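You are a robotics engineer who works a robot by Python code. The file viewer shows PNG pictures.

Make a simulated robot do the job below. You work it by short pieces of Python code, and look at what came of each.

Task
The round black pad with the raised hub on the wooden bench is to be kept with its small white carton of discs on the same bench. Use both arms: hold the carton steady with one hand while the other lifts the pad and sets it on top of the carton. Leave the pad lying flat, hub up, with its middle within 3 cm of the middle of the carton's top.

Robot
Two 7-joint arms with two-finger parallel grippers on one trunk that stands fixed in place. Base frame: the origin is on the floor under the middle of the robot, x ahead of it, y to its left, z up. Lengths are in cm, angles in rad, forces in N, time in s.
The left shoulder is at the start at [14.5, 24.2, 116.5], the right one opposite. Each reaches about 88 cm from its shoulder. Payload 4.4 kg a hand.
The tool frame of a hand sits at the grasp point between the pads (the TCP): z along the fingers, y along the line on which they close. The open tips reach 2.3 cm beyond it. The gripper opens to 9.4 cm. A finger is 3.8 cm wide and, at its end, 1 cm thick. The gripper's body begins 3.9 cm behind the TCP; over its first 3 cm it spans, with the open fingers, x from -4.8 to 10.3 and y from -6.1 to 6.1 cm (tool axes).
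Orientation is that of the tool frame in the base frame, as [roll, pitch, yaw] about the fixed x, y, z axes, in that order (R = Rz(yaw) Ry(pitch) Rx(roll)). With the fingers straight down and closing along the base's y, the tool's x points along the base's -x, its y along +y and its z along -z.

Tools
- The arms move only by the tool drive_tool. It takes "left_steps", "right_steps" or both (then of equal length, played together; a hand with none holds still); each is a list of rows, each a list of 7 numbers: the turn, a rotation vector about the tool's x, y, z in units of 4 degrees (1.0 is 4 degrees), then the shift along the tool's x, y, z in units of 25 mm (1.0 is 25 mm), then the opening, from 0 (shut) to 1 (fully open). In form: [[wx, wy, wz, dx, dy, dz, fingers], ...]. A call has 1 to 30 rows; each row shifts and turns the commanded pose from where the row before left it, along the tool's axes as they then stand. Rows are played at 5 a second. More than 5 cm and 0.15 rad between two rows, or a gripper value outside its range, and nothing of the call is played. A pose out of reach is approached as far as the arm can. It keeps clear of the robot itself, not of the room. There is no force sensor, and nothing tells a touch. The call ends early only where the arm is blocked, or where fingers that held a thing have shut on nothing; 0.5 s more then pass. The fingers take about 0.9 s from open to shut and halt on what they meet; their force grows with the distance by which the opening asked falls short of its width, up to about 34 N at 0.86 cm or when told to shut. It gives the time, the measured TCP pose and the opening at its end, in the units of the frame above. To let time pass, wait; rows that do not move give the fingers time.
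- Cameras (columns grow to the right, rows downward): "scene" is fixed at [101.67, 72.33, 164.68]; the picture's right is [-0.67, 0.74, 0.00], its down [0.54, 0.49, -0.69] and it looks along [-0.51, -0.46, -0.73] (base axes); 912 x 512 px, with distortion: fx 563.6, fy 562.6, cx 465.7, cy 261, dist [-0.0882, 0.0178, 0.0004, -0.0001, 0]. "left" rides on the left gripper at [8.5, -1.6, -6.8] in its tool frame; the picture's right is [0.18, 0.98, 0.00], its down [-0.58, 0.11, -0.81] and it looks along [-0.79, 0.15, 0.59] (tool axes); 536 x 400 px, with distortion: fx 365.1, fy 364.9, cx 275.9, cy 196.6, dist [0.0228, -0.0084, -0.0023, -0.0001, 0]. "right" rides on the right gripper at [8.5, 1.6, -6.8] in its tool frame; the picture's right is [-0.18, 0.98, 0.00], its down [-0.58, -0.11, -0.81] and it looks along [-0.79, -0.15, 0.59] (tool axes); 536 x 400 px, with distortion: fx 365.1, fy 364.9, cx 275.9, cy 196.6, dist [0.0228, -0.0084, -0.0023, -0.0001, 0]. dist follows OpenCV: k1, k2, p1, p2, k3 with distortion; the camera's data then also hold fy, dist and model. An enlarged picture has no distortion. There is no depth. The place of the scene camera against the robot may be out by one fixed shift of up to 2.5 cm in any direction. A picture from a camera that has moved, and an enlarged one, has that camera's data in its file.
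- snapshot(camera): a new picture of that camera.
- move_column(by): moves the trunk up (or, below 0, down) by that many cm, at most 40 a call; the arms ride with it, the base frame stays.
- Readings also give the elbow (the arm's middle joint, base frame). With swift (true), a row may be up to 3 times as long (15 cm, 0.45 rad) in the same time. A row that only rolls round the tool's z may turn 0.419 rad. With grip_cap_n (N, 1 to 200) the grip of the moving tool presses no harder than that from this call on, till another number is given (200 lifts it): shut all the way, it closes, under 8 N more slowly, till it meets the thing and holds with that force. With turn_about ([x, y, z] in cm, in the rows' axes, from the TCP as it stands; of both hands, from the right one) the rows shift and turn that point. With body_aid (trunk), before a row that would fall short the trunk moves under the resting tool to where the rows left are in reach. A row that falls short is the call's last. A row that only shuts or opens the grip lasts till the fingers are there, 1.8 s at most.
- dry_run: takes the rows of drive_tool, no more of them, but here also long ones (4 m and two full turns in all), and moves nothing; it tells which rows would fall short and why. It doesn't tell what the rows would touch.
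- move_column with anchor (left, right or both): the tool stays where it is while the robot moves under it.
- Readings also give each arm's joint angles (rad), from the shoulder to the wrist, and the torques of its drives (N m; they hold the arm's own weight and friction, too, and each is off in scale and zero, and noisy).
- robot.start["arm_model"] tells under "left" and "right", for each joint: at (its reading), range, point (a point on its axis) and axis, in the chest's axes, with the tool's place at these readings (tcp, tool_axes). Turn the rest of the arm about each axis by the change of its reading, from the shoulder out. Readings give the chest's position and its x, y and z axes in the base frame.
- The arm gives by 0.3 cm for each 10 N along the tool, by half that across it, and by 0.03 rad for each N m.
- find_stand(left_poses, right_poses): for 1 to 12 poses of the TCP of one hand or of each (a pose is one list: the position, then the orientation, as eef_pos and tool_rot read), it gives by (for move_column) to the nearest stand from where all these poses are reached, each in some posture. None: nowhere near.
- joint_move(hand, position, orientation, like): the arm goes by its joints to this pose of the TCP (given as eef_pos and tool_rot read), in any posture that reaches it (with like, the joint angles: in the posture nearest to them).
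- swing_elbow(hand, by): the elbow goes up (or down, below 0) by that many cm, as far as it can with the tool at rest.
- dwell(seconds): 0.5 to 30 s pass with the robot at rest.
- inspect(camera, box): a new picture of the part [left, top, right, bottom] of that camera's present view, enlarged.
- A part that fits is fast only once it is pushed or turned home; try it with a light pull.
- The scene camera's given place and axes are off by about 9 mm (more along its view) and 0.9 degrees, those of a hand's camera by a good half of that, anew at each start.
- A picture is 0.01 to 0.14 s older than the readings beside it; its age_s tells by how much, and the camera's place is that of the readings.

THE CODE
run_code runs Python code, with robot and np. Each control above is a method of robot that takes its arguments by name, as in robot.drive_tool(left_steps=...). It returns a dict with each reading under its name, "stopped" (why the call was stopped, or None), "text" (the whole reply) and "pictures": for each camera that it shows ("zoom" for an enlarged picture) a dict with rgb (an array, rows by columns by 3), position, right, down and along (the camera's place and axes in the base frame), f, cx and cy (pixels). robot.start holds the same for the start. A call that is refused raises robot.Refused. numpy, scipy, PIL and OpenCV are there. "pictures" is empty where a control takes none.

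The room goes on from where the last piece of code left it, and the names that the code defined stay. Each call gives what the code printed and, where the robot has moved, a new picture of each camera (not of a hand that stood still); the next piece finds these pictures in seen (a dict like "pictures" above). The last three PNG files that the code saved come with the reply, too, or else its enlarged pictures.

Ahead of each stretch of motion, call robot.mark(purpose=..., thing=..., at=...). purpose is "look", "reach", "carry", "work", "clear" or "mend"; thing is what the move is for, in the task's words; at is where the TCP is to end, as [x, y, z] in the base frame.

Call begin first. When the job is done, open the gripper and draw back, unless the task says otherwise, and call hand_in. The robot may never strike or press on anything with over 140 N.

Request:
begin()

```text
The code runs in /workdir/runs/start0.
time_s: 0.0
left_eef_pos: [42.32, 41.63, 122.31]
left_tool_rot: [3.14, 0.0, 3.141]
left_finger_gap: 9.4
left_joint angles: [1.025, 2.302, -0.483, 2.166, -0.88, 1.511, -2.698]
left_joint torques: [5.48, 11.73, 3.92, -8.71, -0.1, 0.04, 0.04]
left_elbow: [9.82, 54.08, 138.35]
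right_eef_pos: [45.91, 2.11, 117.8]
right_tool_rot: [-3.14, 0.001, -3.141]
right_finger_gap: 9.38
right_joint angles: [1.937, 0.703, -0.984, 2.046, -1.262, 1.792, -1.318]
right_joint torques: [19.73, 7.1, 13.05, 0.01, -0.38, -0.14, -0.15]
right_elbow: [51.16, -31.21, 125.39]
trunk travel left (down, up): [-17.5, 21.4]
chest position: [10.46, -0.01, 116.77]
chest axes: [[0.9573, 0.0, -0.289], [0.0, 1.0, 0.0], [0.289, 0.0, 0.9573]]
at 0 s; pictures: scene, right, left
```

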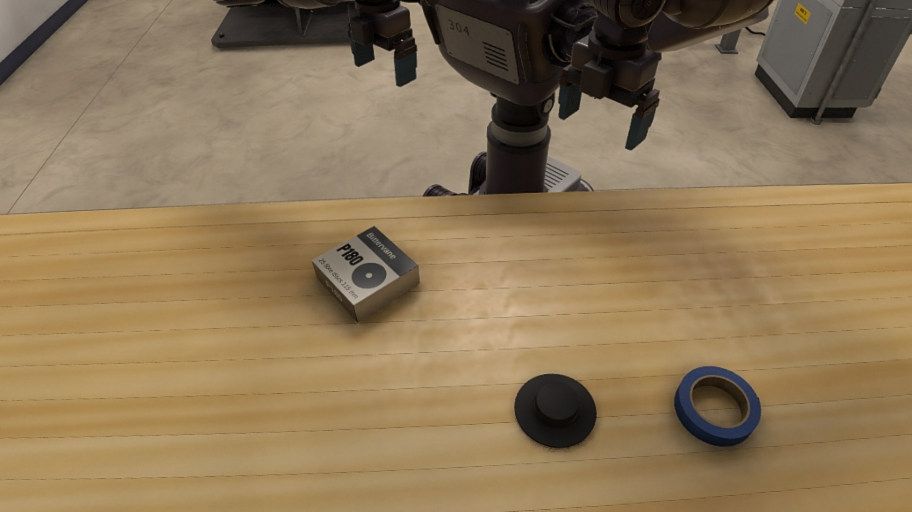

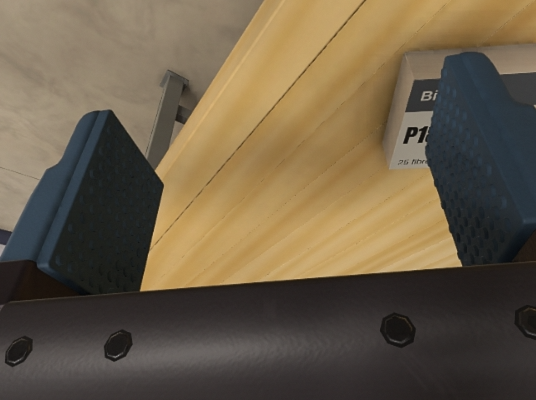

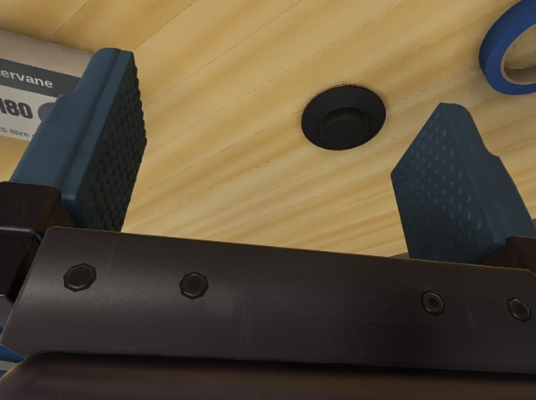

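```python
import cv2
from PIL import Image
S=robot.start
print(S.keys())
for k,p in S['pictures'].items():
    print(k,{a:b for a,b in p.items() if a!='rgb'})
print(S['arm_model'])
z1=robot.inspect(camera='scene',box=[295,210,445,340])
z2=robot.inspect(camera='scene',box=[495,360,615,460])
z3=robot.inspect(camera='left',box=[285,70,405,165])
for z in (z1,z2,z3):
    print(z['text'],{a:b for a,b in z['pictures']['zoom'].items() if a!='rgb'},z['pictures']['zoom']['rgb'].shape)
```

```text
dict_keys(['stopped', 'text', 'time_s', 'left_eef_pos', 'left_tool_rot', 'left_finger_gap', 'left_joint angles', 'left_joint torques', 'left_elbow', 'right_eef_pos', 'right_tool_rot', 'right_finger_gap', 'right_joint angles', 'right_joint torques', 'right_elbow', 'trunk travel left (down, up)', 'chest position', 'chest axes', 'pictures', 'arm_model'])
scene {'position': array([101.67,  72.33, 164.68]), 'right': array([-0.6698,  0.7425,  0.    ]), 'down': array([ 0.5398,  0.487 , -0.6866]), 'along': array([-0.5098, -0.4599, -0.727 ]), 'f': 563.6, 'cx': 465.7, 'cy': 261.0, 'fy': 562.6, 'dist': array([-0.0882,  0.0178,  0.0004, -0.0001,  0.    ]), 'model': 'radial', 'age_s': 0.081}
right {'position': array([ 37.27,   3.65, 124.53]), 'right': array([ 0.1839,  0.983 , -0.001 ]), 'down': array([ 0.5804, -0.1078,  0.8071]), 'along': array([ 0.7933, -0.1491, -0.5903]), 'f': 365.1, 'cx': 275.9, 'cy': 196.6, 'fy': 364.9, 'dist': array([ 0.0228, -0.0084, -0.0023, -0.0001,  0.    ]), 'model': 'radial', 'age_s': 0.106}
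left {'position': array([ 33.62,  40.09, 129.1 ]), 'right': array([-1.837e-01,  9.830e-01,  8.000e-04]), 'down': array([0.5807, 0.1079, 0.807 ]), 'along': array([ 0.7932,  0.1487, -0.5906]), 'f': 365.1, 'cx': 275.9, 'cy': 196.6, 'fy': 364.9, 'dist': array([ 0.0228, -0.0084, -0.0023, -0.0001,  0.    ]), 'model': 'radial', 'age_s': 0.086}
{'left': {'at': [1.02381, 2.30279, -0.48381, 2.16648, -0.88017, 1.51215, -2.6988], 'range': [[-1.15192, 2.96706], [-0.40143, 2.56563], [-2.56563, 2.56563], [0.03491, 2.51327], [-2.86234, 2.86234], [-2.00713, 2.00713], [-3.00197, 3.00197]], 'point': [[2.0, 17.08, 0.0], [3.87, 24.17, 1.0], [-0.15, 33.19, 6.35], [-6.92, 54.33, 20.65], [3.34, 51.75, 25.17], [24.03, 41.7, 29.98], [25.62, 41.7, 24.71]], 'axis': [[0.0, -0.9553, -0.2955], [0.5201, -0.2524, 0.8159], [0.3576, -0.8032, -0.4764], [0.4447, 0.5951, -0.6694], [-0.8804, 0.4278, -0.2046], [0.4102, 0.9035, 0.1241], [-0.2891, -0.0002, 0.9573]], 'slides': [False, False, False, False, False, False, False], 'tcp': [28.71, 41.7, 14.47], 'tool_axes': [[-0.9573, 0.0, -0.2891], [0.0, 1.0, 0.0002], [0.2891, 0.0002, -0.9573]]}, 'right': {'at': [1.93697, 0.70267, -0.98524, 2.045, -1.26152, 1.7921, -1.3179], 'range': [[-1.15192, 2.96706], [-0.40143, 2.56563], [-2.56563, 2.56563], [0.03491, 2.51327], [-2.86234, 2.86234], [-2.00713, 2.00713], [-3.00197, 3.00197]], 'point': [[2.0, -17.08, 0.0], [4.04, -23.6, 2.83], [13.69, -26.71, 7.67], [36.54, -31.06, 20.15], [35.83, -20.06, 23.46], [28.85, 2.13, 26.74], [30.44, 2.13, 21.48]], 'axis': [[0.0, -0.9553, 0.2955], [0.358, -0.2759, -0.892], [0.859, -0.2771, 0.4304], [-0.5006, -0.2787, 0.8196], [-0.297, 0.9446, 0.1398], [-0.9269, -0.2501, -0.2798], [0.289, 0.0001, -0.9573]], 'slides': [False, False, False, False, False, False, False], 'tcp': [33.53, 2.14, 11.23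], 'tool_axes': [[-0.9573, 0.0001, -0.289], [0.0001, 1.0, 0.0001], [0.289, 0.0001, -0.9573]]}}
3.91 times; it has an f, cx and cy of its own {'position': array([101.67,  72.33, 164.68]), 'right': array([-0.6698,  0.7425,  0.    ]), 'down': array([ 0.5398,  0.487 , -0.6866]), 'along': array([-0.5098, -0.4599, -0.727 ]), 'f': 2203.2, 'cx': 833.3, 'cy': 201.6, 'age_s': 0.081} (514, 912, 3)
4.97 times; it has an f, cx and cy of its own {'position': array([101.67,  72.33, 164.68]), 'right': array([-0.6698,  0.7425,  0.    ]), 'down': array([ 0.5398,  0.487 , -0.6866]), 'along': array([-0.5098, -0.4599, -0.727 ]), 'f': 2803.8, 'cx': 5.0, 'cy': -494.9, 'age_s': 0.081} (514, 912, 3)
4.18 times; it has an f, cx and cy of its own {'position': array([ 33.62,  40.09, 129.1 ]), 'right': array([-1.837e-01,  9.830e-01,  8.000e-04]), 'down': array([0.5807, 0.1079, 0.807 ]), 'along': array([ 0.7932,  0.1487, -0.5906]), 'f': 1527.4, 'cx': -20.3, 'cy': 527.0, 'age_s': 0.086} (396, 536, 3)
at 0 s; pictures: 002_zoom.png, 003_zoom.png, 004_zoom.png
```

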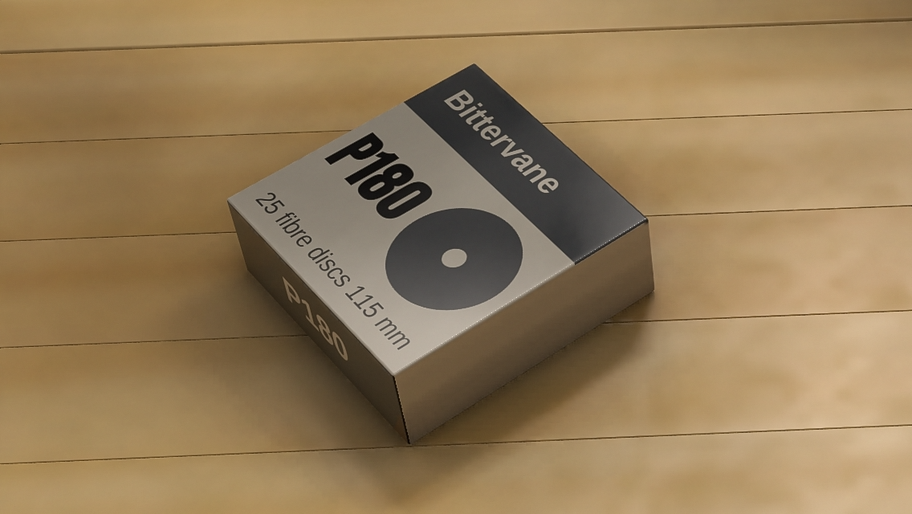

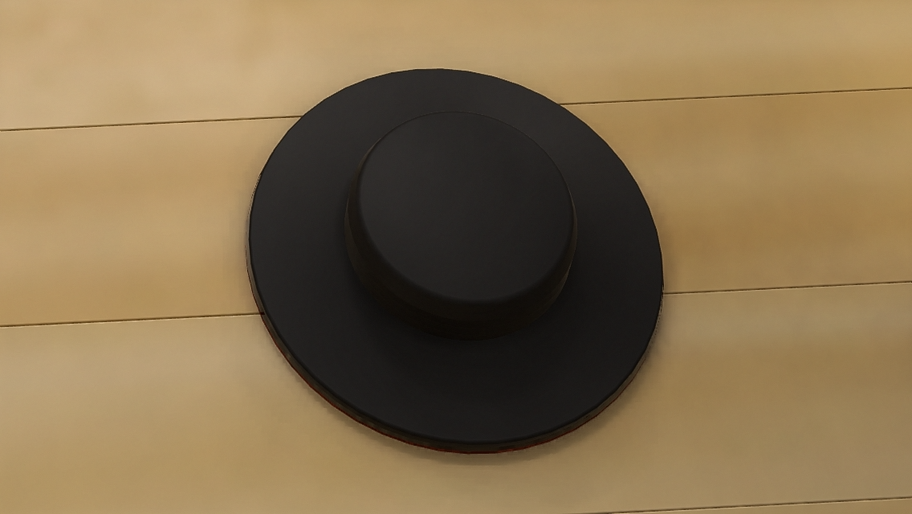

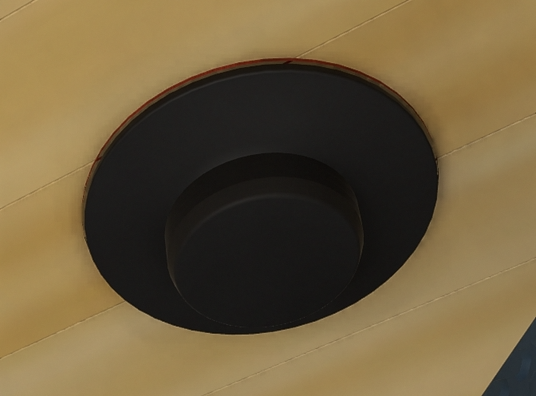

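```python
z4=robot.inspect(camera='right',box=[370,30,536,185])
z5=robot.inspect(camera='left',box=[0,20,150,150])
for z in (z4,z5):
    print(z['text'],{a:b for a,b in z['pictures']['zoom'].items() if a!='rgb'},z['pictures']['zoom']['rgb'].shape)
Z=[None]+[z['pictures']['zoom'] for z in (z1,z2,z3,z4,z5)]
for i in (4,5):
    Image.fromarray(Z[i]['rgb']).resize((Z[i]['rgb'].shape[1]*2,Z[i]['rgb'].shape[0]*2),Image.LANCZOS).save(f'z{i}.png')
im=Z[2]['rgb'].astype(float)/255
Image.fromarray((np.clip(im*3,0,1)**0.7*255).astype(np.uint8)).save('z2b.png')
```

```text
2.57 times; it has an f, cx and cy of its own {'position': array([ 37.27,   3.65, 124.53]), 'right': array([ 0.1839,  0.983 , -0.001 ]), 'down': array([ 0.5804, -0.1078,  0.8071]), 'along': array([ 0.7933, -0.1491, -0.5903]), 'f': 937.5, 'cx': -174.2, 'cy': 424.1, 'age_s': 0.106} (396, 536, 3)
3.06 times; it has an f, cx and cy of its own {'position': array([ 33.62,  40.09, 129.1 ]), 'right': array([-1.837e-01,  9.830e-01,  8.000e-04]), 'down': array([0.5807, 0.1079, 0.807 ]), 'along': array([ 0.7932,  0.1487, -0.5906]), 'f': 1118.6, 'cx': 847.1, 'cy': 535.4, 'age_s': 0.086} (396, 536, 3)
at 0 s; pictures: z4.png, z5.png, z2b.png
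```

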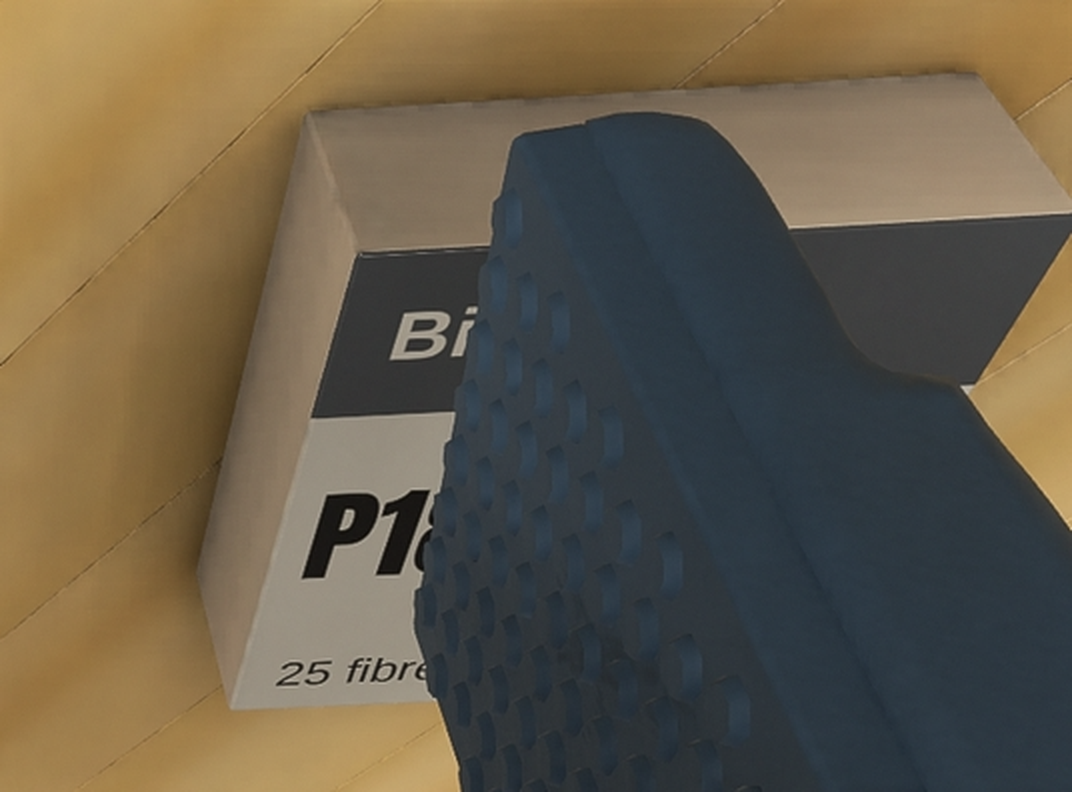

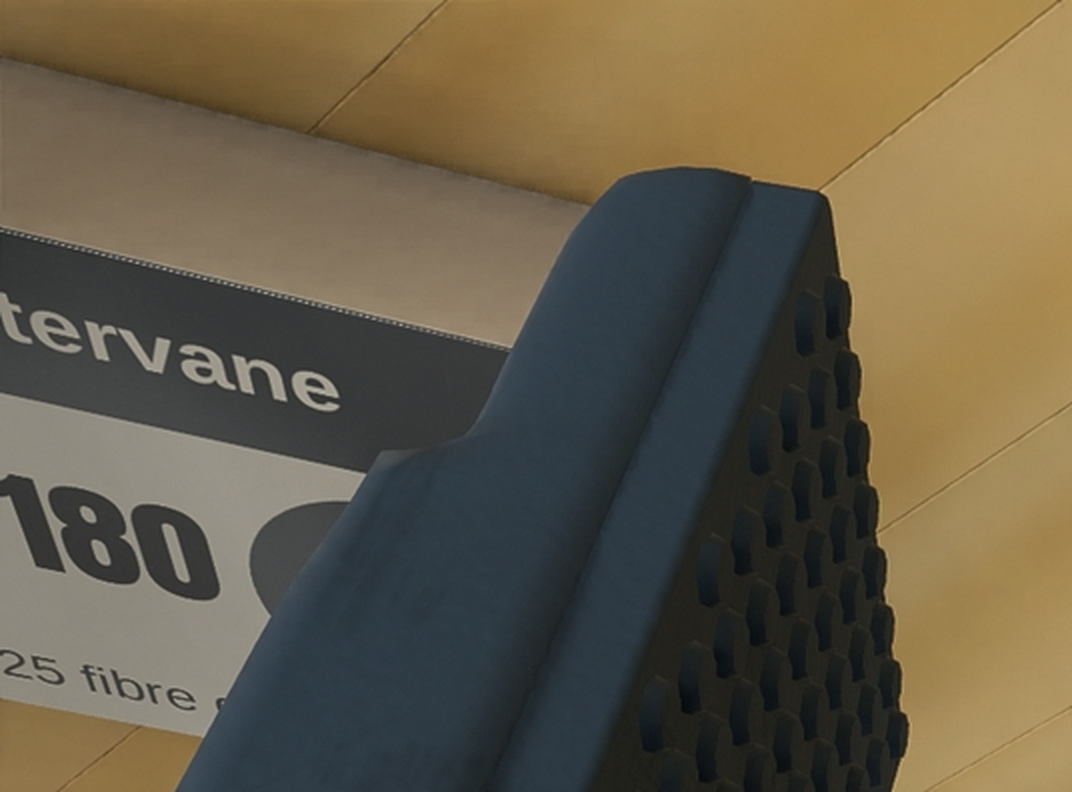

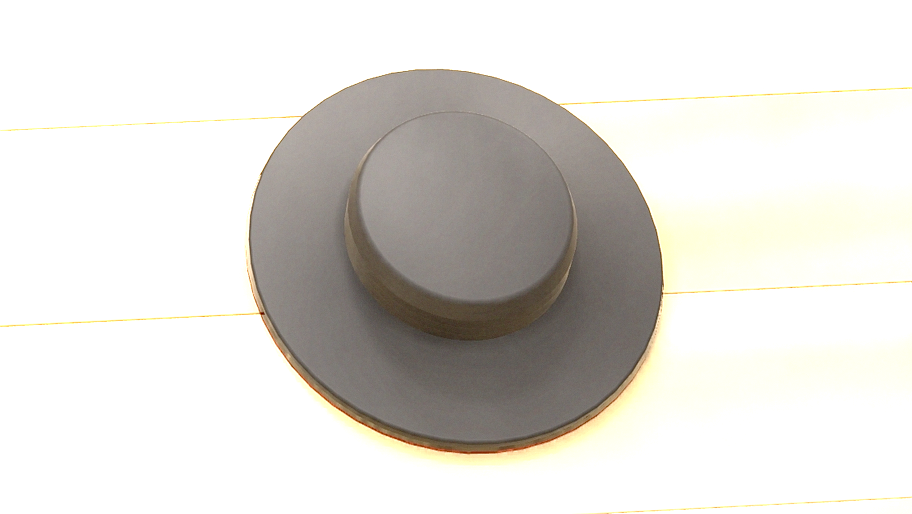

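```python
from scipy.spatial.transform import Rotation as Rot
from scipy.optimize import least_squares
def ray(p,u,v):
    if 'dist' in p:
        K=np.array([[p['f'],0,p['cx']],[0,p['fy'],p['cy']],[0,0,1]])
        x,y=cv2.undistortPoints(np.array([[[u,v]]],float),K,np.array(p['dist']))[0,0]
    else:
        x=(u-p['cx'])/p['f'];y=(v-p['cy'])/p['f']
    d=p['along']+x*p['right']+y*p['down']
    return np.array(p['position'],float),d/np.linalg.norm(d)
def tri(rs):
    A=np.zeros((3,3));b=np.zeros(3)
    for o,d in rs:
        M=np.eye(3)-np.outer(d,d);A+=M;b+=M@o
    X=np.linalg.solve(A,b)
    return X,[np.linalg.norm(np.cross(X-o,d)) for o,d in rs]
def onz(p,u,v,z):
    o,d=ray(p,u,v);return o+d*(z-o[2])/d[2]
def proj(p,X):
    X=np.atleast_2d(X)-p['position']
    c=np.stack([X@p['right'],X@p['down'],X@p['along']],1)
    if 'dist' in p:
        K=np.array([[p['f'],0,p['cx']],[0,p['fy'],p['cy']],[0,0,1]])
        return cv2.projectPoints(c,np.zeros(3),np.zeros(3),K,np.array(p['dist']))[0][:,0]
    return np.stack([c[:,0]/c[:,2]*p['f']+p['cx'],c[:,1]/c[:,2]*p['f']+p['cy']],1)
np.set_printoptions(precision=2,suppress=True)
sc={'A':(474,64),'B':(648,219),'C':(394,375),'D':(228,200),"B'":(654,291),"C'":(409,444),"D'":(248,269)}
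rc={'A':(358,253),'B':(1075,213),'D':(231,709),"A'":(307,112),"B'":(976,72),"D'":(197,572)}
for k in sc:
    if k in rc:
        print(k,tri([ray(Z[1],*sc[k]),ray(Z[4],rc[k][0]/2,rc[k][1]/2)]))
print('0',tri([ray(Z[1],408,200),ray(Z[5],178/2,552/2)]))
print('2',tri([ray(Z[1],264,200),ray(Z[5],14/2,664/2),ray(Z[4],289/2,673/2)]))
print('2 hands',tri([ray(Z[5],14/2,664/2),ray(Z[4],289/2,673/2)]))
print('hub top',tri([ray(Z[2],466,207),ray(Z[3],267,259)]))
print('pad',tri([ray(Z[2],455,256),ray(Z[3],261,199)]))
```

```text
A (array([58.96, 11.96, 97.3 ]), [np.float64(0.1484004250370807), np.float64(0.14840042503707318)])
B (array([60.42, 24.1 , 96.99]), [np.float64(0.40359777953411574), np.float64(0.403597779534106)])
D (array([71.32, 10.52, 97.08]), [np.float64(0.004380335998304058), np.float64(0.0043803359982972365)])
B' (array([60.55, 24.25, 92.61]), [np.float64(0.3799864321787708), np.float64(0.37998643217878914)])
D' (array([71.35, 10.52, 92.74]), [np.float64(0.03592357155462316), np.float64(0.03592357155463971)])
0 (array([66.35, 16.94, 97.01]), [np.float64(0.6421651282186259), np.float64(0.6421651282186234)])
2 (array([70.52, 12.1 , 96.66]), [np.float64(0.6529948153703254), np.float64(0.9300076115813165), np.float64(0.3753616535681293)])
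2 hands (array([71.73, 12.11, 95.47]), [np.float64(0.32651577321737846), np.float64(0.3265157732173906)])
hub top (array([64.18, 55.19, 94.85]), [np.float64(0.40930020668568345), np.float64(0.40930020668570943)])
pad (array([64.18, 55.25, 92.14]), [np.float64(0.36295305881460055), np.float64(0.36295305881461204)])
at 0 s; pictures: none, as the robot has not moved
```

```python
z6=robot.inspect(camera='scene',box=[520,0,720,160]);z7=robot.inspect(camera='scene',box=[320,0,450,100])
Z+= [z6['pictures']['zoom'],z7['pictures']['zoom']]
def Rm(rpy): return Rot.from_euler('xyz',rpy).as_matrix()
for i,h in ((6,'left'),(7,'right')):
    P=np.array(S[h+'_eef_pos']);R=Rm(S[h+'_tool_rot'])
    pts=np.array([[x,y,2.3] for x in(-1.9,1.9) for y in (-5.7,-4.7,4.7,5.7)])
    uv=proj(Z[i],P+pts@R.T)
    im=np.ascontiguousarray((np.clip(Z[i]['rgb']/255*1.6,0,1)**0.7*255).astype(np.uint8))
    for (u,v),q in zip(uv,pts):
        cv2.circle(im,(int(u),int(v)),2,(255,0,0),-1); print(h,q,u,v)
    Image.fromarray(im).save(f'z{i}.png')
for u,v in ((0,214),(456,195),(911,183)):
    print(onz(S['pictures']['scene'],u,v,92))
print('tape',onz(S['pictures']['scene'],718,401,94.5))
```

```text
left [-1.9 -5.7  2.3] 222.94003492679082 428.76078962182004
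left [-1.9 -4.7  2.3] 240.61696788436734 437.061377046036
left [-1.9  4.7  2.3] 417.59613181250893 520.1657835613385
left [-1.9  5.7  2.3] 437.65695694593177 529.5857792824013
left [ 1.9 -5.7  2.3] 270.9170708709164 394.7605977539267
left [ 1.9 -4.7  2.3] 288.4428326661272 402.66413878395093
left [1.9 4.7 2.3] 463.63402597634854 481.66959375964166
left [1.9 5.7 2.3] 483.4607446488363 490.61079051615417
right [-1.9 -5.7  2.3] 290.56442163800205 402.1756896151504
right [-1.9 -4.7  2.3] 308.7470515167871 411.62906029101043
right [-1.9  4.7  2.3] 488.3932272096214 505.02929450611646
right [-1.9  5.7  2.3] 508.48543611445217 515.475478569721
right [ 1.9 -5.7  2.3] 371.21782637486416 363.5346526781789
right [ 1.9 -4.7  2.3] 389.4173397738112 372.625936204921
right [1.9 4.7 2.3] 569.0523456353094 462.359806216483
right [1.9 5.7 2.3] 589.1232291019937 472.3859035207313
[104.88 -53.65  92.  ]
[38.51 12.74 92.  ]
[-31.7   82.67  92.  ]
tape [48.81 72.66 94.5 ]
at 0 s; pictures: z6.png, z7.png
```

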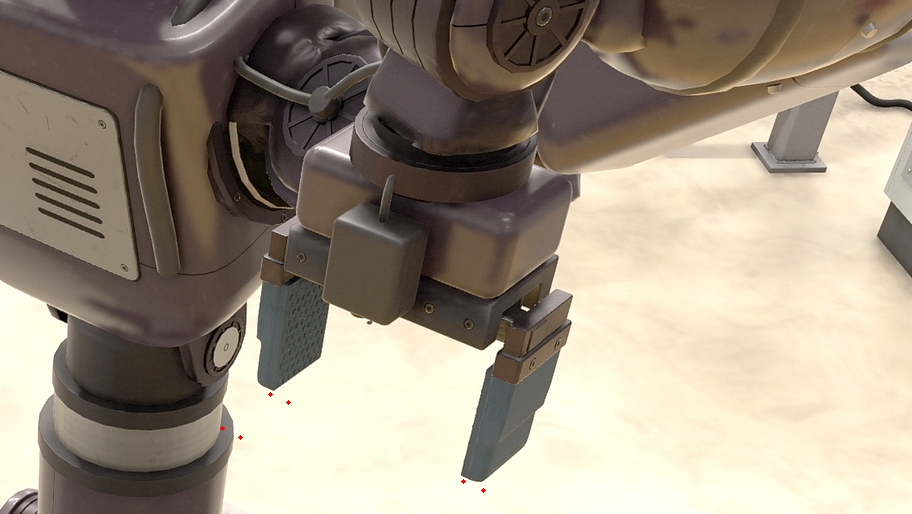

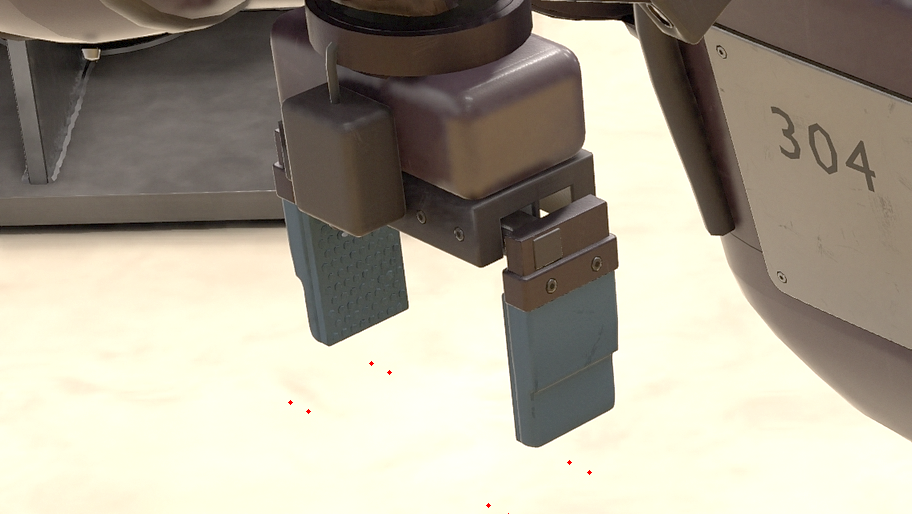

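```python
def edgepts(p,thr=60):
    g=p['rgb'].astype(float)
    m=(g[...,1]<thr).astype(np.uint8)
    n,l,st,c=cv2.connectedComponentsWithStats(m)
    k=1+np.argmax(st[1:,4])
    cs,_=cv2.findContours((l==k).astype(np.uint8),cv2.RETR_EXTERNAL,cv2.CHAIN_APPROX_NONE)
    return max(cs,key=len)[:,0].astype(float)
for i in (2,3):
    im=np.ascontiguousarray((np.clip(Z[i]['rgb']/255*2.5,0,1)**0.7*255).astype(np.uint8))
    e=edgepts(Z[i],55)
    for u,v in e[::12]: cv2.circle(im,(int(u),int(v)),1,(0,255,0),-1)
    s=2 if i==3 else 1
    Image.fromarray(im).resize((im.shape[1]*s,im.shape[0]*s),Image.LANCZOS).save(f'e{i}.png')
```

```text
at 0 s; pictures: e2.png, e3.png
```

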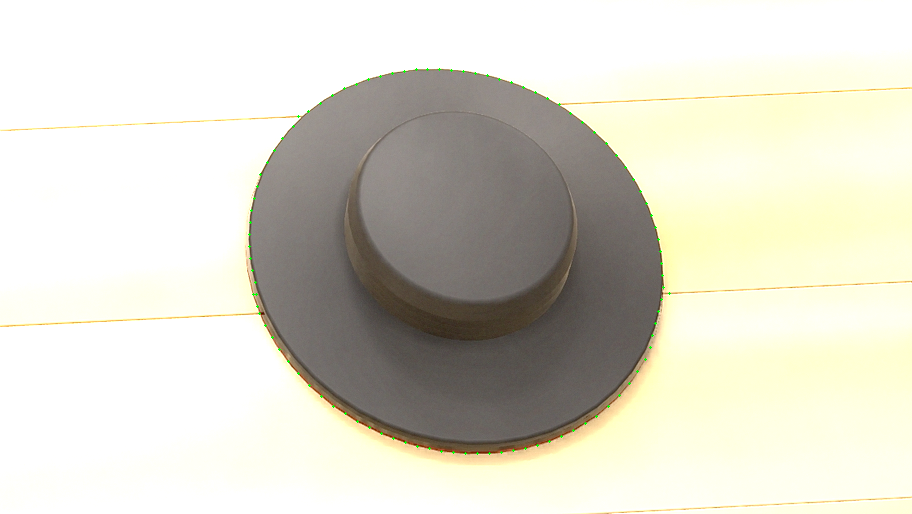

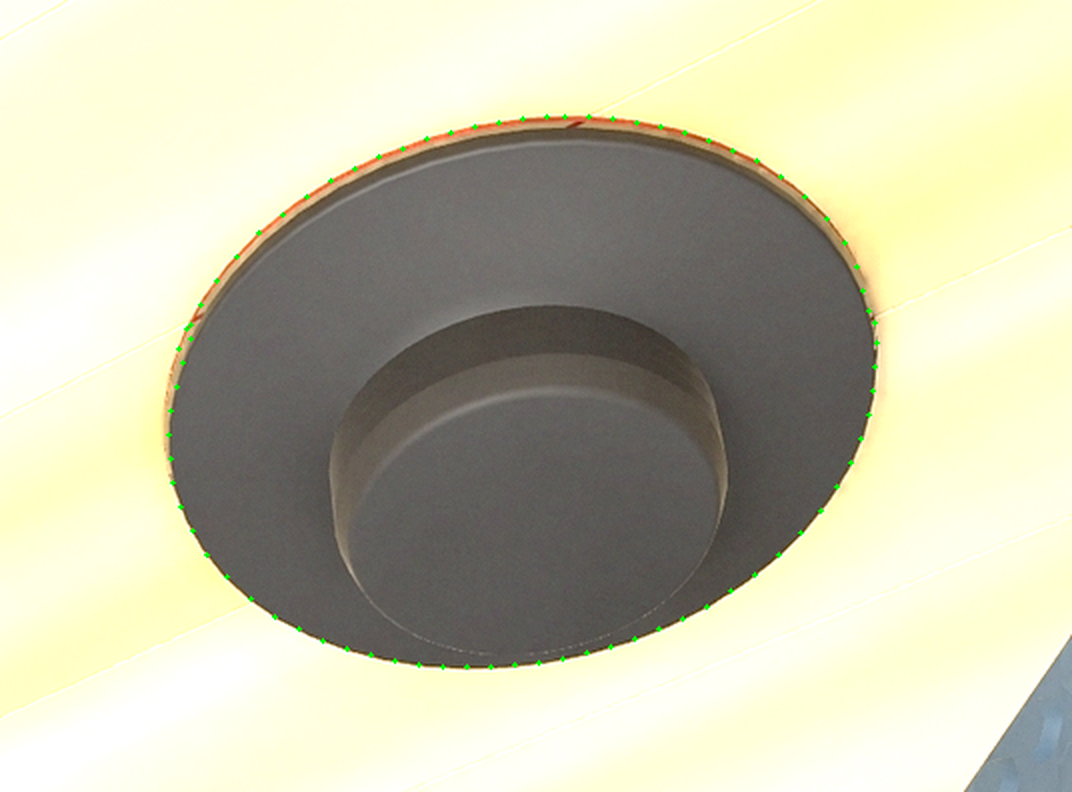

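```python
def corr(p,e):
    q=dict(p);M=np.stack([p['right'],p['down'],p['along']],1)
    M2=M@Rot.from_rotvec(e[3:]).as_matrix()
    q['position']=p['position']+M@e[:3];q['right'],q['down'],q['along']=M2.T
    return q
names=['zb','cx','cy','yaw','w','l','h','px','py','R','t','r','H','hb','u0','v0','u2','v2','ue','ve']
x0=np.r_[np.zeros(18),92,65.8,17.3,-0.12,12.3,12.3,4.4,64.2,55.2,5.75,0.5,3,3,1,0.5,-0.3,5.3,-4.6,-4,2]
def unpack(x):
    return {'scene':x[:6],'left':x[6:12],'right':x[12:18]},dict(zip(names,x[18:]))
def cpt(m,k):
    sg={'A':(-1,-1),'B':(-1,1),'C':(1,1),'D':(1,-1)}
    if k[0] in sg:
        a,b=sg[k[0]];a*=m['w']/2;b*=m['l']/2
    else: a,b=m['u'+k],m['v'+k]
    c,s=np.cos(m['yaw']),np.sin(m['yaw'])
    return np.array([m['cx']+c*a-s*b,m['cy']+s*a+c*b,m['zb']+(0 if k.endswith("'") else m['h'])])
PL,PR=S['pictures']['left'],S['pictures']['right']
cobs=[('scene',Z[1],k,v) for k,v in sc.items()]+[('right',Z[4],k,np.array(v)/2) for k,v in rc.items()]
cobs+=[('scene',Z[1],'0',(410,200)),('left',Z[5],'0',(89,276)),('scene',Z[1],'2',(265,200)),('left',Z[5],'2',(7,332)),('right',Z[4],'2',(144.5,336.5)),('scene',Z[1],'e',(548,186)),('left',Z[5],'e',(160,197.5))]
def tp(h,q,S=S): return np.array(S[h+'_eef_pos'])+Rm(S[h+'_tool_rot'])@np.array(q)
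fobs=[('scene',Z[6],tp('left',[*q,2.3]),uv) for q,uv in [((-1.9,-4.7),(275,390)),((1.9,-4.7),(322,357)),((-1.9,-5.7),(257,383)),((-1.9,4.7),(461,475)),((-1.9,5.7),(483,484)),((1.9,5.7),(527,446))]]
fobs+=[('scene',Z[7],tp('right',[*q,2.3]),uv) for q,uv in [((-1.9,-5.7),(311,337)),((-1.9,-4.7),(329,346)),((1.9,-4.7),(409,308)),((-1.9,4.7),(516,440)),((-1.9,5.7),(536,449)),((1.9,5.7),(615,407))]]
fobs+=[('right',Z[4],tp('right',[1.9,4.7,2.3]),(257,67)),('right',Z[4],tp('right',[-1.9,4.7,2.3]),(207,313)),('right',PR,tp('right',[1.9,-4.7,2.3]),(111,110)),('right',PR,tp('right',[-1.9,-4.7,2.3]),(164,184)),
 ('left',Z[5],tp('left',[1.9,-4.7,2.3]),(414,96)),('left',PL,tp('left',[1.9,4.7,2.3]),(441,102)),('left',PL,tp('left',[-1.9,4.7,2.3]),(390,175))]
# circle observations: (cam, pic, which, points)
circ=[('scene',Z[2],'top',[(261,174),(308,111),(369,79),(430,68),(511,82),(580,119),(641,191),(662,264),(480,441),(400,431)]),
('scene',Z[2],'bot',[(406,443),(478,453),(550,441),(609,406),(334,406),(290,361)]),
('scene',Z[2],'hub',[(455,111),(400,125),(520,131),(558,168),(478,302),(400,274),(358,195),(574,220),(545,279)]),
('left',Z[3],'top',np.array([(227,577),(323,642),(467,667),(611,647),(731,591),(821,511),(869,415),(560,140),(380,177),(250,265)])/2),
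('left',Z[3],'bot',np.array([(259,232),(379,156),(475,126),(565,116),(685,132),(781,176)])/2),
('left',Z[3],'hub',np.array([(520,655),(620,634),(420,636),(555,390),(450,412),(348,535),(720,505),(650,409)])/2)]
def res(x):
    E,m=unpack(x);r=[]
    r+=list(E['scene'][:3]/1.5)+list(E['scene'][3:]/0.012)
    for h in('left','right'): r+=list(E[h][:3]/0.35)+list(E[h][3:]/0.007)
    for c,p,k,uv in cobs: r+=list((proj(corr(p,E[c]),cpt(m,k))[0]-uv)/p['f']/(0.0008 if c=='scene' else 0.0015))
    for c,p,X,uv in fobs: r+=list((proj(corr(p,E[c]),X)[0]-uv)/p['f']/(0.0018 if c=='scene' else 0.008))
    for c,p,w,pts in circ:
        q=corr(p,E[c]);z=m['zb']+{'top':m['t'],'bot':0,'hub':m['H']}[w];rad=m['r'] if w=='hub' else m['R']
        for u,v in pts:
            X=onz(q,u,v,z);r.append((np.hypot(X[0]-m['px'],X[1]-m['py'])-rad)/0.1)
    r.append(m['hb']-1)
    return np.array(r)
def fit():
    global sol,E,m
    sol=least_squares(res,x0,loss='soft_l1');E,m=unpack(sol.x)
    sd=np.sqrt(np.diag(np.linalg.inv(sol.jac.T@sol.jac)))
    for k in E: print(k,E[k][:3],np.degrees(E[k][3:]))
    print({k:(round(float(m[k]),3),round(float(s),2)) for k,s in zip(names,sd[18:])})
    print('rms',np.sqrt(np.mean(sol.fun**2)),np.abs(sol.fun).max())
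fit();print(sol.fun)
```

```text
scene [-1.29  1.29  2.23] [-0.15  0.04  0.08]
left [-0.33  0.29 -0.08] [-0.19 -0.21  0.08]
right [-0.04 -0.04  0.69] [0.21 0.16 0.09]
{'zb': (91.557, 0.15), 'cx': (67.081, 0.13), 'cy': (17.517, 0.12), 'yaw': (-0.118, 0.0), 'w': (12.355, 0.07), 'l': (12.32, 0.06), 'h': (4.386, 0.06), 'px': (65.679, 0.2), 'py': (54.815, 0.11), 'R': (5.652, 0.04), 't': (0.505, 0.09), 'r': (2.871, 0.03), 'H': (2.841, 0.08), 'hb': (1.0, 1.0), 'u0': (0.569, 0.08), 'v0': (-1.167, 0.07), 'u2': (5.009, 0.07), 'v2': (-5.089, 0.06), 'ue': (-4.167, 0.08), 've': (2.052, 0.08)}
rms 0.43271767884323237 1.9652978125831138
[-0.86  0.86  1.48 -0.22  0.06  0.11 -0.94  0.83 -0.23 -0.49 -0.52  0.2
 -0.12 -0.1   1.97  0.53  0.41  0.22  0.24  0.   -0.23  0.11 -0.28  0.
 -0.32 -0.32 -0.   -0.88  0.32  0.02  0.03  0.44  0.12  0.2   1.72  0.17
 -0.12 -0.23 -0.17 -0.03 -0.81  0.09  0.13 -0.15 -0.5   0.22  0.25 -0.86
  0.38  0.02 -0.13  0.8  -0.18 -0.23  0.19  1.14 -0.38 -0.14  0.24  0.49
  0.66  0.    0.1   0.07 -0.14 -0.13 -0.47  0.01  0.18 -0.38 -0.14 -0.08
  0.01  0.    0.43 -0.18 -0.28 -0.22 -0.12  0.07  0.47 -0.15 -0.44 -0.3
 -0.5   0.45  0.19 -0.52  0.64  0.74  0.24  0.23 -0.28 -0.3  -0.35  0.18
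  0.04  0.08 -0.13  0.26 -0.01  0.04 -0.08 -0.23 -0.85  0.14  0.36  0.11
  0.36  0.49  0.25 -0.19 -0.13 -0.15 -0.31 -0.1  -0.27 -0.48 -0.03  0.28
  0.   -0.33  0.17 -0.2   0.02 -0.16 -0.02 -0.18 -0.42  0.2   0.02  0.16
 -0.02 -0.06 -0.02 -0.09  0.12 -0.04  0.83 -0.32  0.03  0.63  0.46  0.06
 -0.21  0.  ]
at 0 s; pictures: none, as the robot has not moved
```

```python
for c,p,uv in (('left',Z[3],(277,152.5)),('scene',Z[2],(475,339))):
    q=corr(p,E[c]);print([ (dz,round(float(np.hypot(*(onz(q,*uv,m['zb']+dz)[:2]-[m['px'],m['py']]))),2)) for dz in (0.4,0.6,0.8,1.0,1.2)])
def pose(r,h): return np.array(r[h+'_eef_pos'],float),Rm(r[h+'_tool_rot'])
def rows_from(P,R,poses,g):
    rows=[];g=np.broadcast_to(g,(len(poses),))
    for (p,r),gg in zip(poses,g):
        w=Rot.from_matrix(R.T@r).as_rotvec()/np.radians(4);d=R.T@(p-P)/2.5
        rows.append([*map(float,w),*map(float,d),float(gg)]);P,R=p,r
    return rows
def ease(n):
    t=np.arange(1,n+1)/n;return t*t*(3-2*t)
def bez(ctrl,s):
    c=np.array(ctrl,float)
    def f(t):
        a=c.copy()
        while len(a)>1:a=a[:-1]*(1-t)+a[1:]*t
        return a[0]
    T=np.linspace(0,1,400);Q=np.array([f(t) for t in T]);L=np.r_[0,np.cumsum(np.linalg.norm(np.diff(Q,axis=0),axis=1))]
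    if L[-1]<1e-9: return [c[0]]*len(s)
    return [f(np.interp(x*L[-1],L,T)) for x in s]
def path(ctrl,R0,R1,n):
    s=ease(n);w=Rot.from_matrix(R0.T@R1).as_rotvec()
    return [(p,R0@Rot.from_rotvec(w*x).as_matrix()) for p,x in zip(bez(ctrl,s),s)]
UP=np.array([0,0,1.])
def holdpose(tilt=75,over=1.25):
    t=np.radians(tilt);ex=np.array([np.cos(m['yaw']),np.sin(m['yaw']),0]);ey=np.cross(UP,ex)
    R=np.stack([np.cos(t)*ey+np.sin(t)*UP,ex,np.sin(t)*ey-np.cos(t)*UP],1)
    C=np.array([m['cx'],m['cy'],m['zb']+m['h']])+ey*(-m['l']/2+over)
    return C-R@np.array([-1.9,0,2.3]),R,ex,ey
Ph,Rh,ex,ey=holdpose();print(Ph,np.linalg.det(Rh))
Rdown=np.diag([-1.,1,-1])
Pr,Rr=pose(S,'right');Pl,Rl=pose(S,'left')
Ppre=Ph+UP*3-ey*1.5
Lpre=np.array([61.5,54.3,102])
n=22
rr=rows_from(Pr,Rr,path([Pr,Ppre+UP*7-ey*3-ex*3,Ppre],Rr,Rh,n),1)
lr=rows_from(Pl,Rl,path([Pl,Lpre+[-7,-2,8],Lpre],Rl,Rdown,n),1)
d=robot.dry_run(left_steps=lr,right_steps=rr);print(d)
# coarse whole job
Lg=np.array([m['px'],m['py'],m['zb']+3.4]);Lp=np.array([m['cx'],m['cy'],m['zb']+m['h']+3.4])+0.5*ey
lw=[Lpre,Lg,Lg+UP*8,Lp+UP*3+ey*12,Lp+UP*1.5,Lp,Lp+UP*8+ey*4]
d=robot.dry_run(left_steps=rows_from(Pl,Rl,[(p,Rdown) for p in lw],1),right_steps=rows_from(Pr,Rr,[(Ppre,Rh)]+[(Ph,Rh)]*6,1));print(d)
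```

```text
[(0.4, 2.44), (0.6, 2.6), (0.8, 2.77), (1.0, 2.94), (1.2, 3.1)]
[(0.4, 2.67), (0.6, 2.77), (0.8, 2.86), (1.0, 2.96), (1.2, 3.06)]
[66.3  10.92 98.37] 1.0
{'stopped': None, 'text': 'every row is in reach', 'every row is in reach': '', 'pictures': {}}
{'stopped': None, 'text': 'every row is in reach', 'every row is in reach': '', 'pictures': {}}
at 0 s; pictures: scene
```

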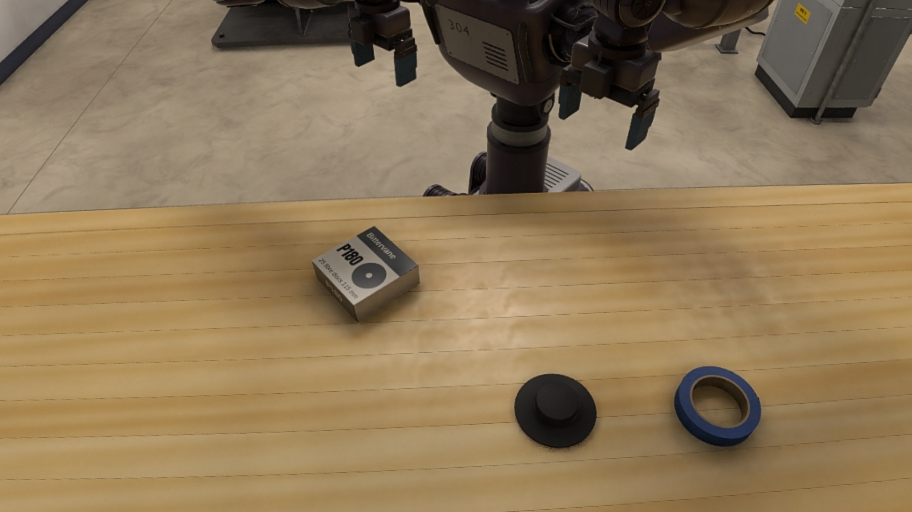

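```python
robot.mark(purpose='reach',thing='white carton of discs (right hand), round black pad (left hand)',at=[float(v) for v in Ppre])
r1=robot.drive_tool(left_steps=lr,right_steps=rr);print(r1['text'])
print(Ppre,Rot.from_matrix(Rh).as_euler('xyz'),Lpre)
```

```text
time_s: 4.8
left_eef_pos: [61.43, 54.31, 101.93]
left_tool_rot: [3.14, 0.0, 3.141]
left_finger_gap: 9.4
left_joint angles: [0.965, 1.59, -0.651, 1.555, -1.508, 1.55, -2.901]
left_joint torques: [14.48, 18.88, 6.22, -2.03, -0.11, -0.02, 0.07]
left_elbow: [27.32, 59.55, 118.85]
right_eef_pos: [66.06, 9.49, 101.24]
right_tool_rot: [3.14, -1.31, 1.456]
right_finger_gap: 9.38
right_joint angles: [1.243, 0.606, -0.869, 1.642, -1.396, 0.569, -0.658]
right_joint torques: [22.47, 6.05, 14.63, 7.33, 0.02, -0.87, -0.16]
right_elbow: [46.27, -35.53, 100.09]
left joints allow a turn about the tool's z of: [0.0, -5.76]
right joints allow a turn about the tool's z of: [5.76, -2.269]
trunk travel left (down, up): [-17.5, 21.4]
chest position: [10.47, -0.0, 116.75]
chest axes: [[0.9571, 0.0, -0.2897], [0.0, 1.0, -0.0001], [0.2897, 0.0001, 0.9571]]
[ 66.12   9.43 101.37] [ 3.14 -1.31  1.45] [ 61.5  54.3 102. ]
at 5 s; pictures: scene, right, left
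```

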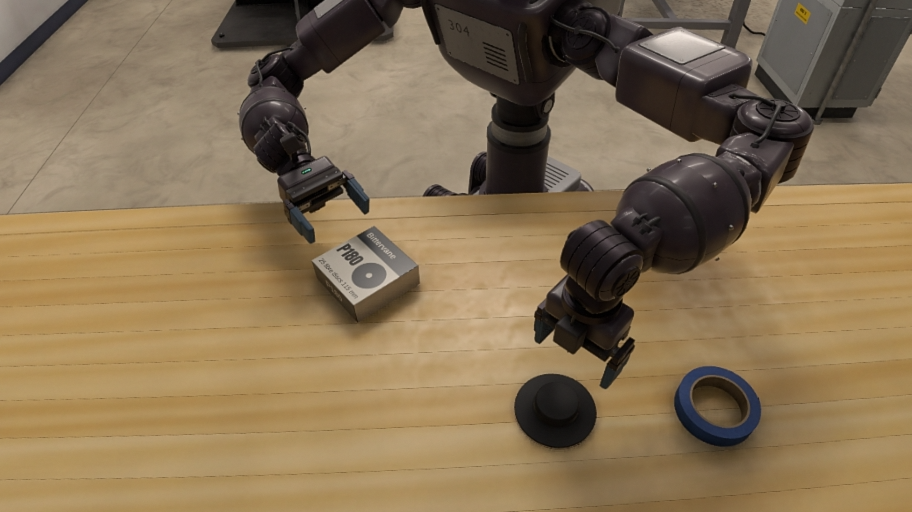

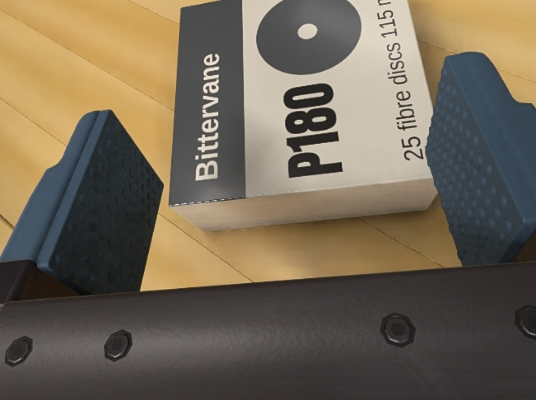

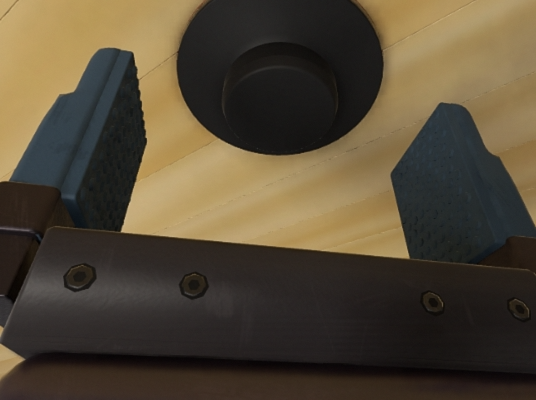

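```python
P1=dict(seen)
za=robot.inspect(camera='scene',box=[270,160,440,330])['pictures']['zoom']
zb_=robot.inspect(camera='scene',box=[505,295,650,400])['pictures']['zoom']
def over(p,cam,name,s=2,gain=1.5,pad=None,extra=None):
    q=corr(p,E[cam]);im=(np.clip(p['rgb']/255*gain,0,1)**0.7*255).astype(np.uint8)
    im=cv2.resize(im,None,fx=s,fy=s,interpolation=cv2.INTER_CUBIC)
    pts=[cpt(m,k) for k in "A B C D A' B' C' D'".split()]
    pc=np.array([m['px'],m['py'],m['zb']]) if pad is None else pad
    for rad,dz in((m['R'],m['t']),(m['r'],m['H'])):
        pts+=[pc+[rad*np.cos(a),rad*np.sin(a),dz] for a in np.linspace(0,6.28,25)]
    if extra is not None: pts+=list(extra)
    pts=np.array(pts);pts=pts[((pts-q['position'])@q['along'])/np.linalg.norm(pts-q['position'],axis=1)>0.6]
    for u,v in proj(q,pts): cv2.circle(im,(int(round((u+.5)*s-.5)),int(round((v+.5)*s-.5))),2,(255,0,0),-1)
    Image.fromarray(im).save(name)
def tips(h,r): return [tp(h,[x,y,2.3],r) for x in(-1.9,1.9) for y in (-5.7,-4.7,4.7,5.7)]
over(P1['right'],'right','a.png',gain=1,extra=tips('right',r1));over(P1['left'],'left','b.png',gain=2,extra=tips('left',r1));over(za,'scene','c.png',s=1.5,gain=1,extra=tips('right',r1))
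```

```text
at 5 s; pictures: a.png, b.png, c.png
```

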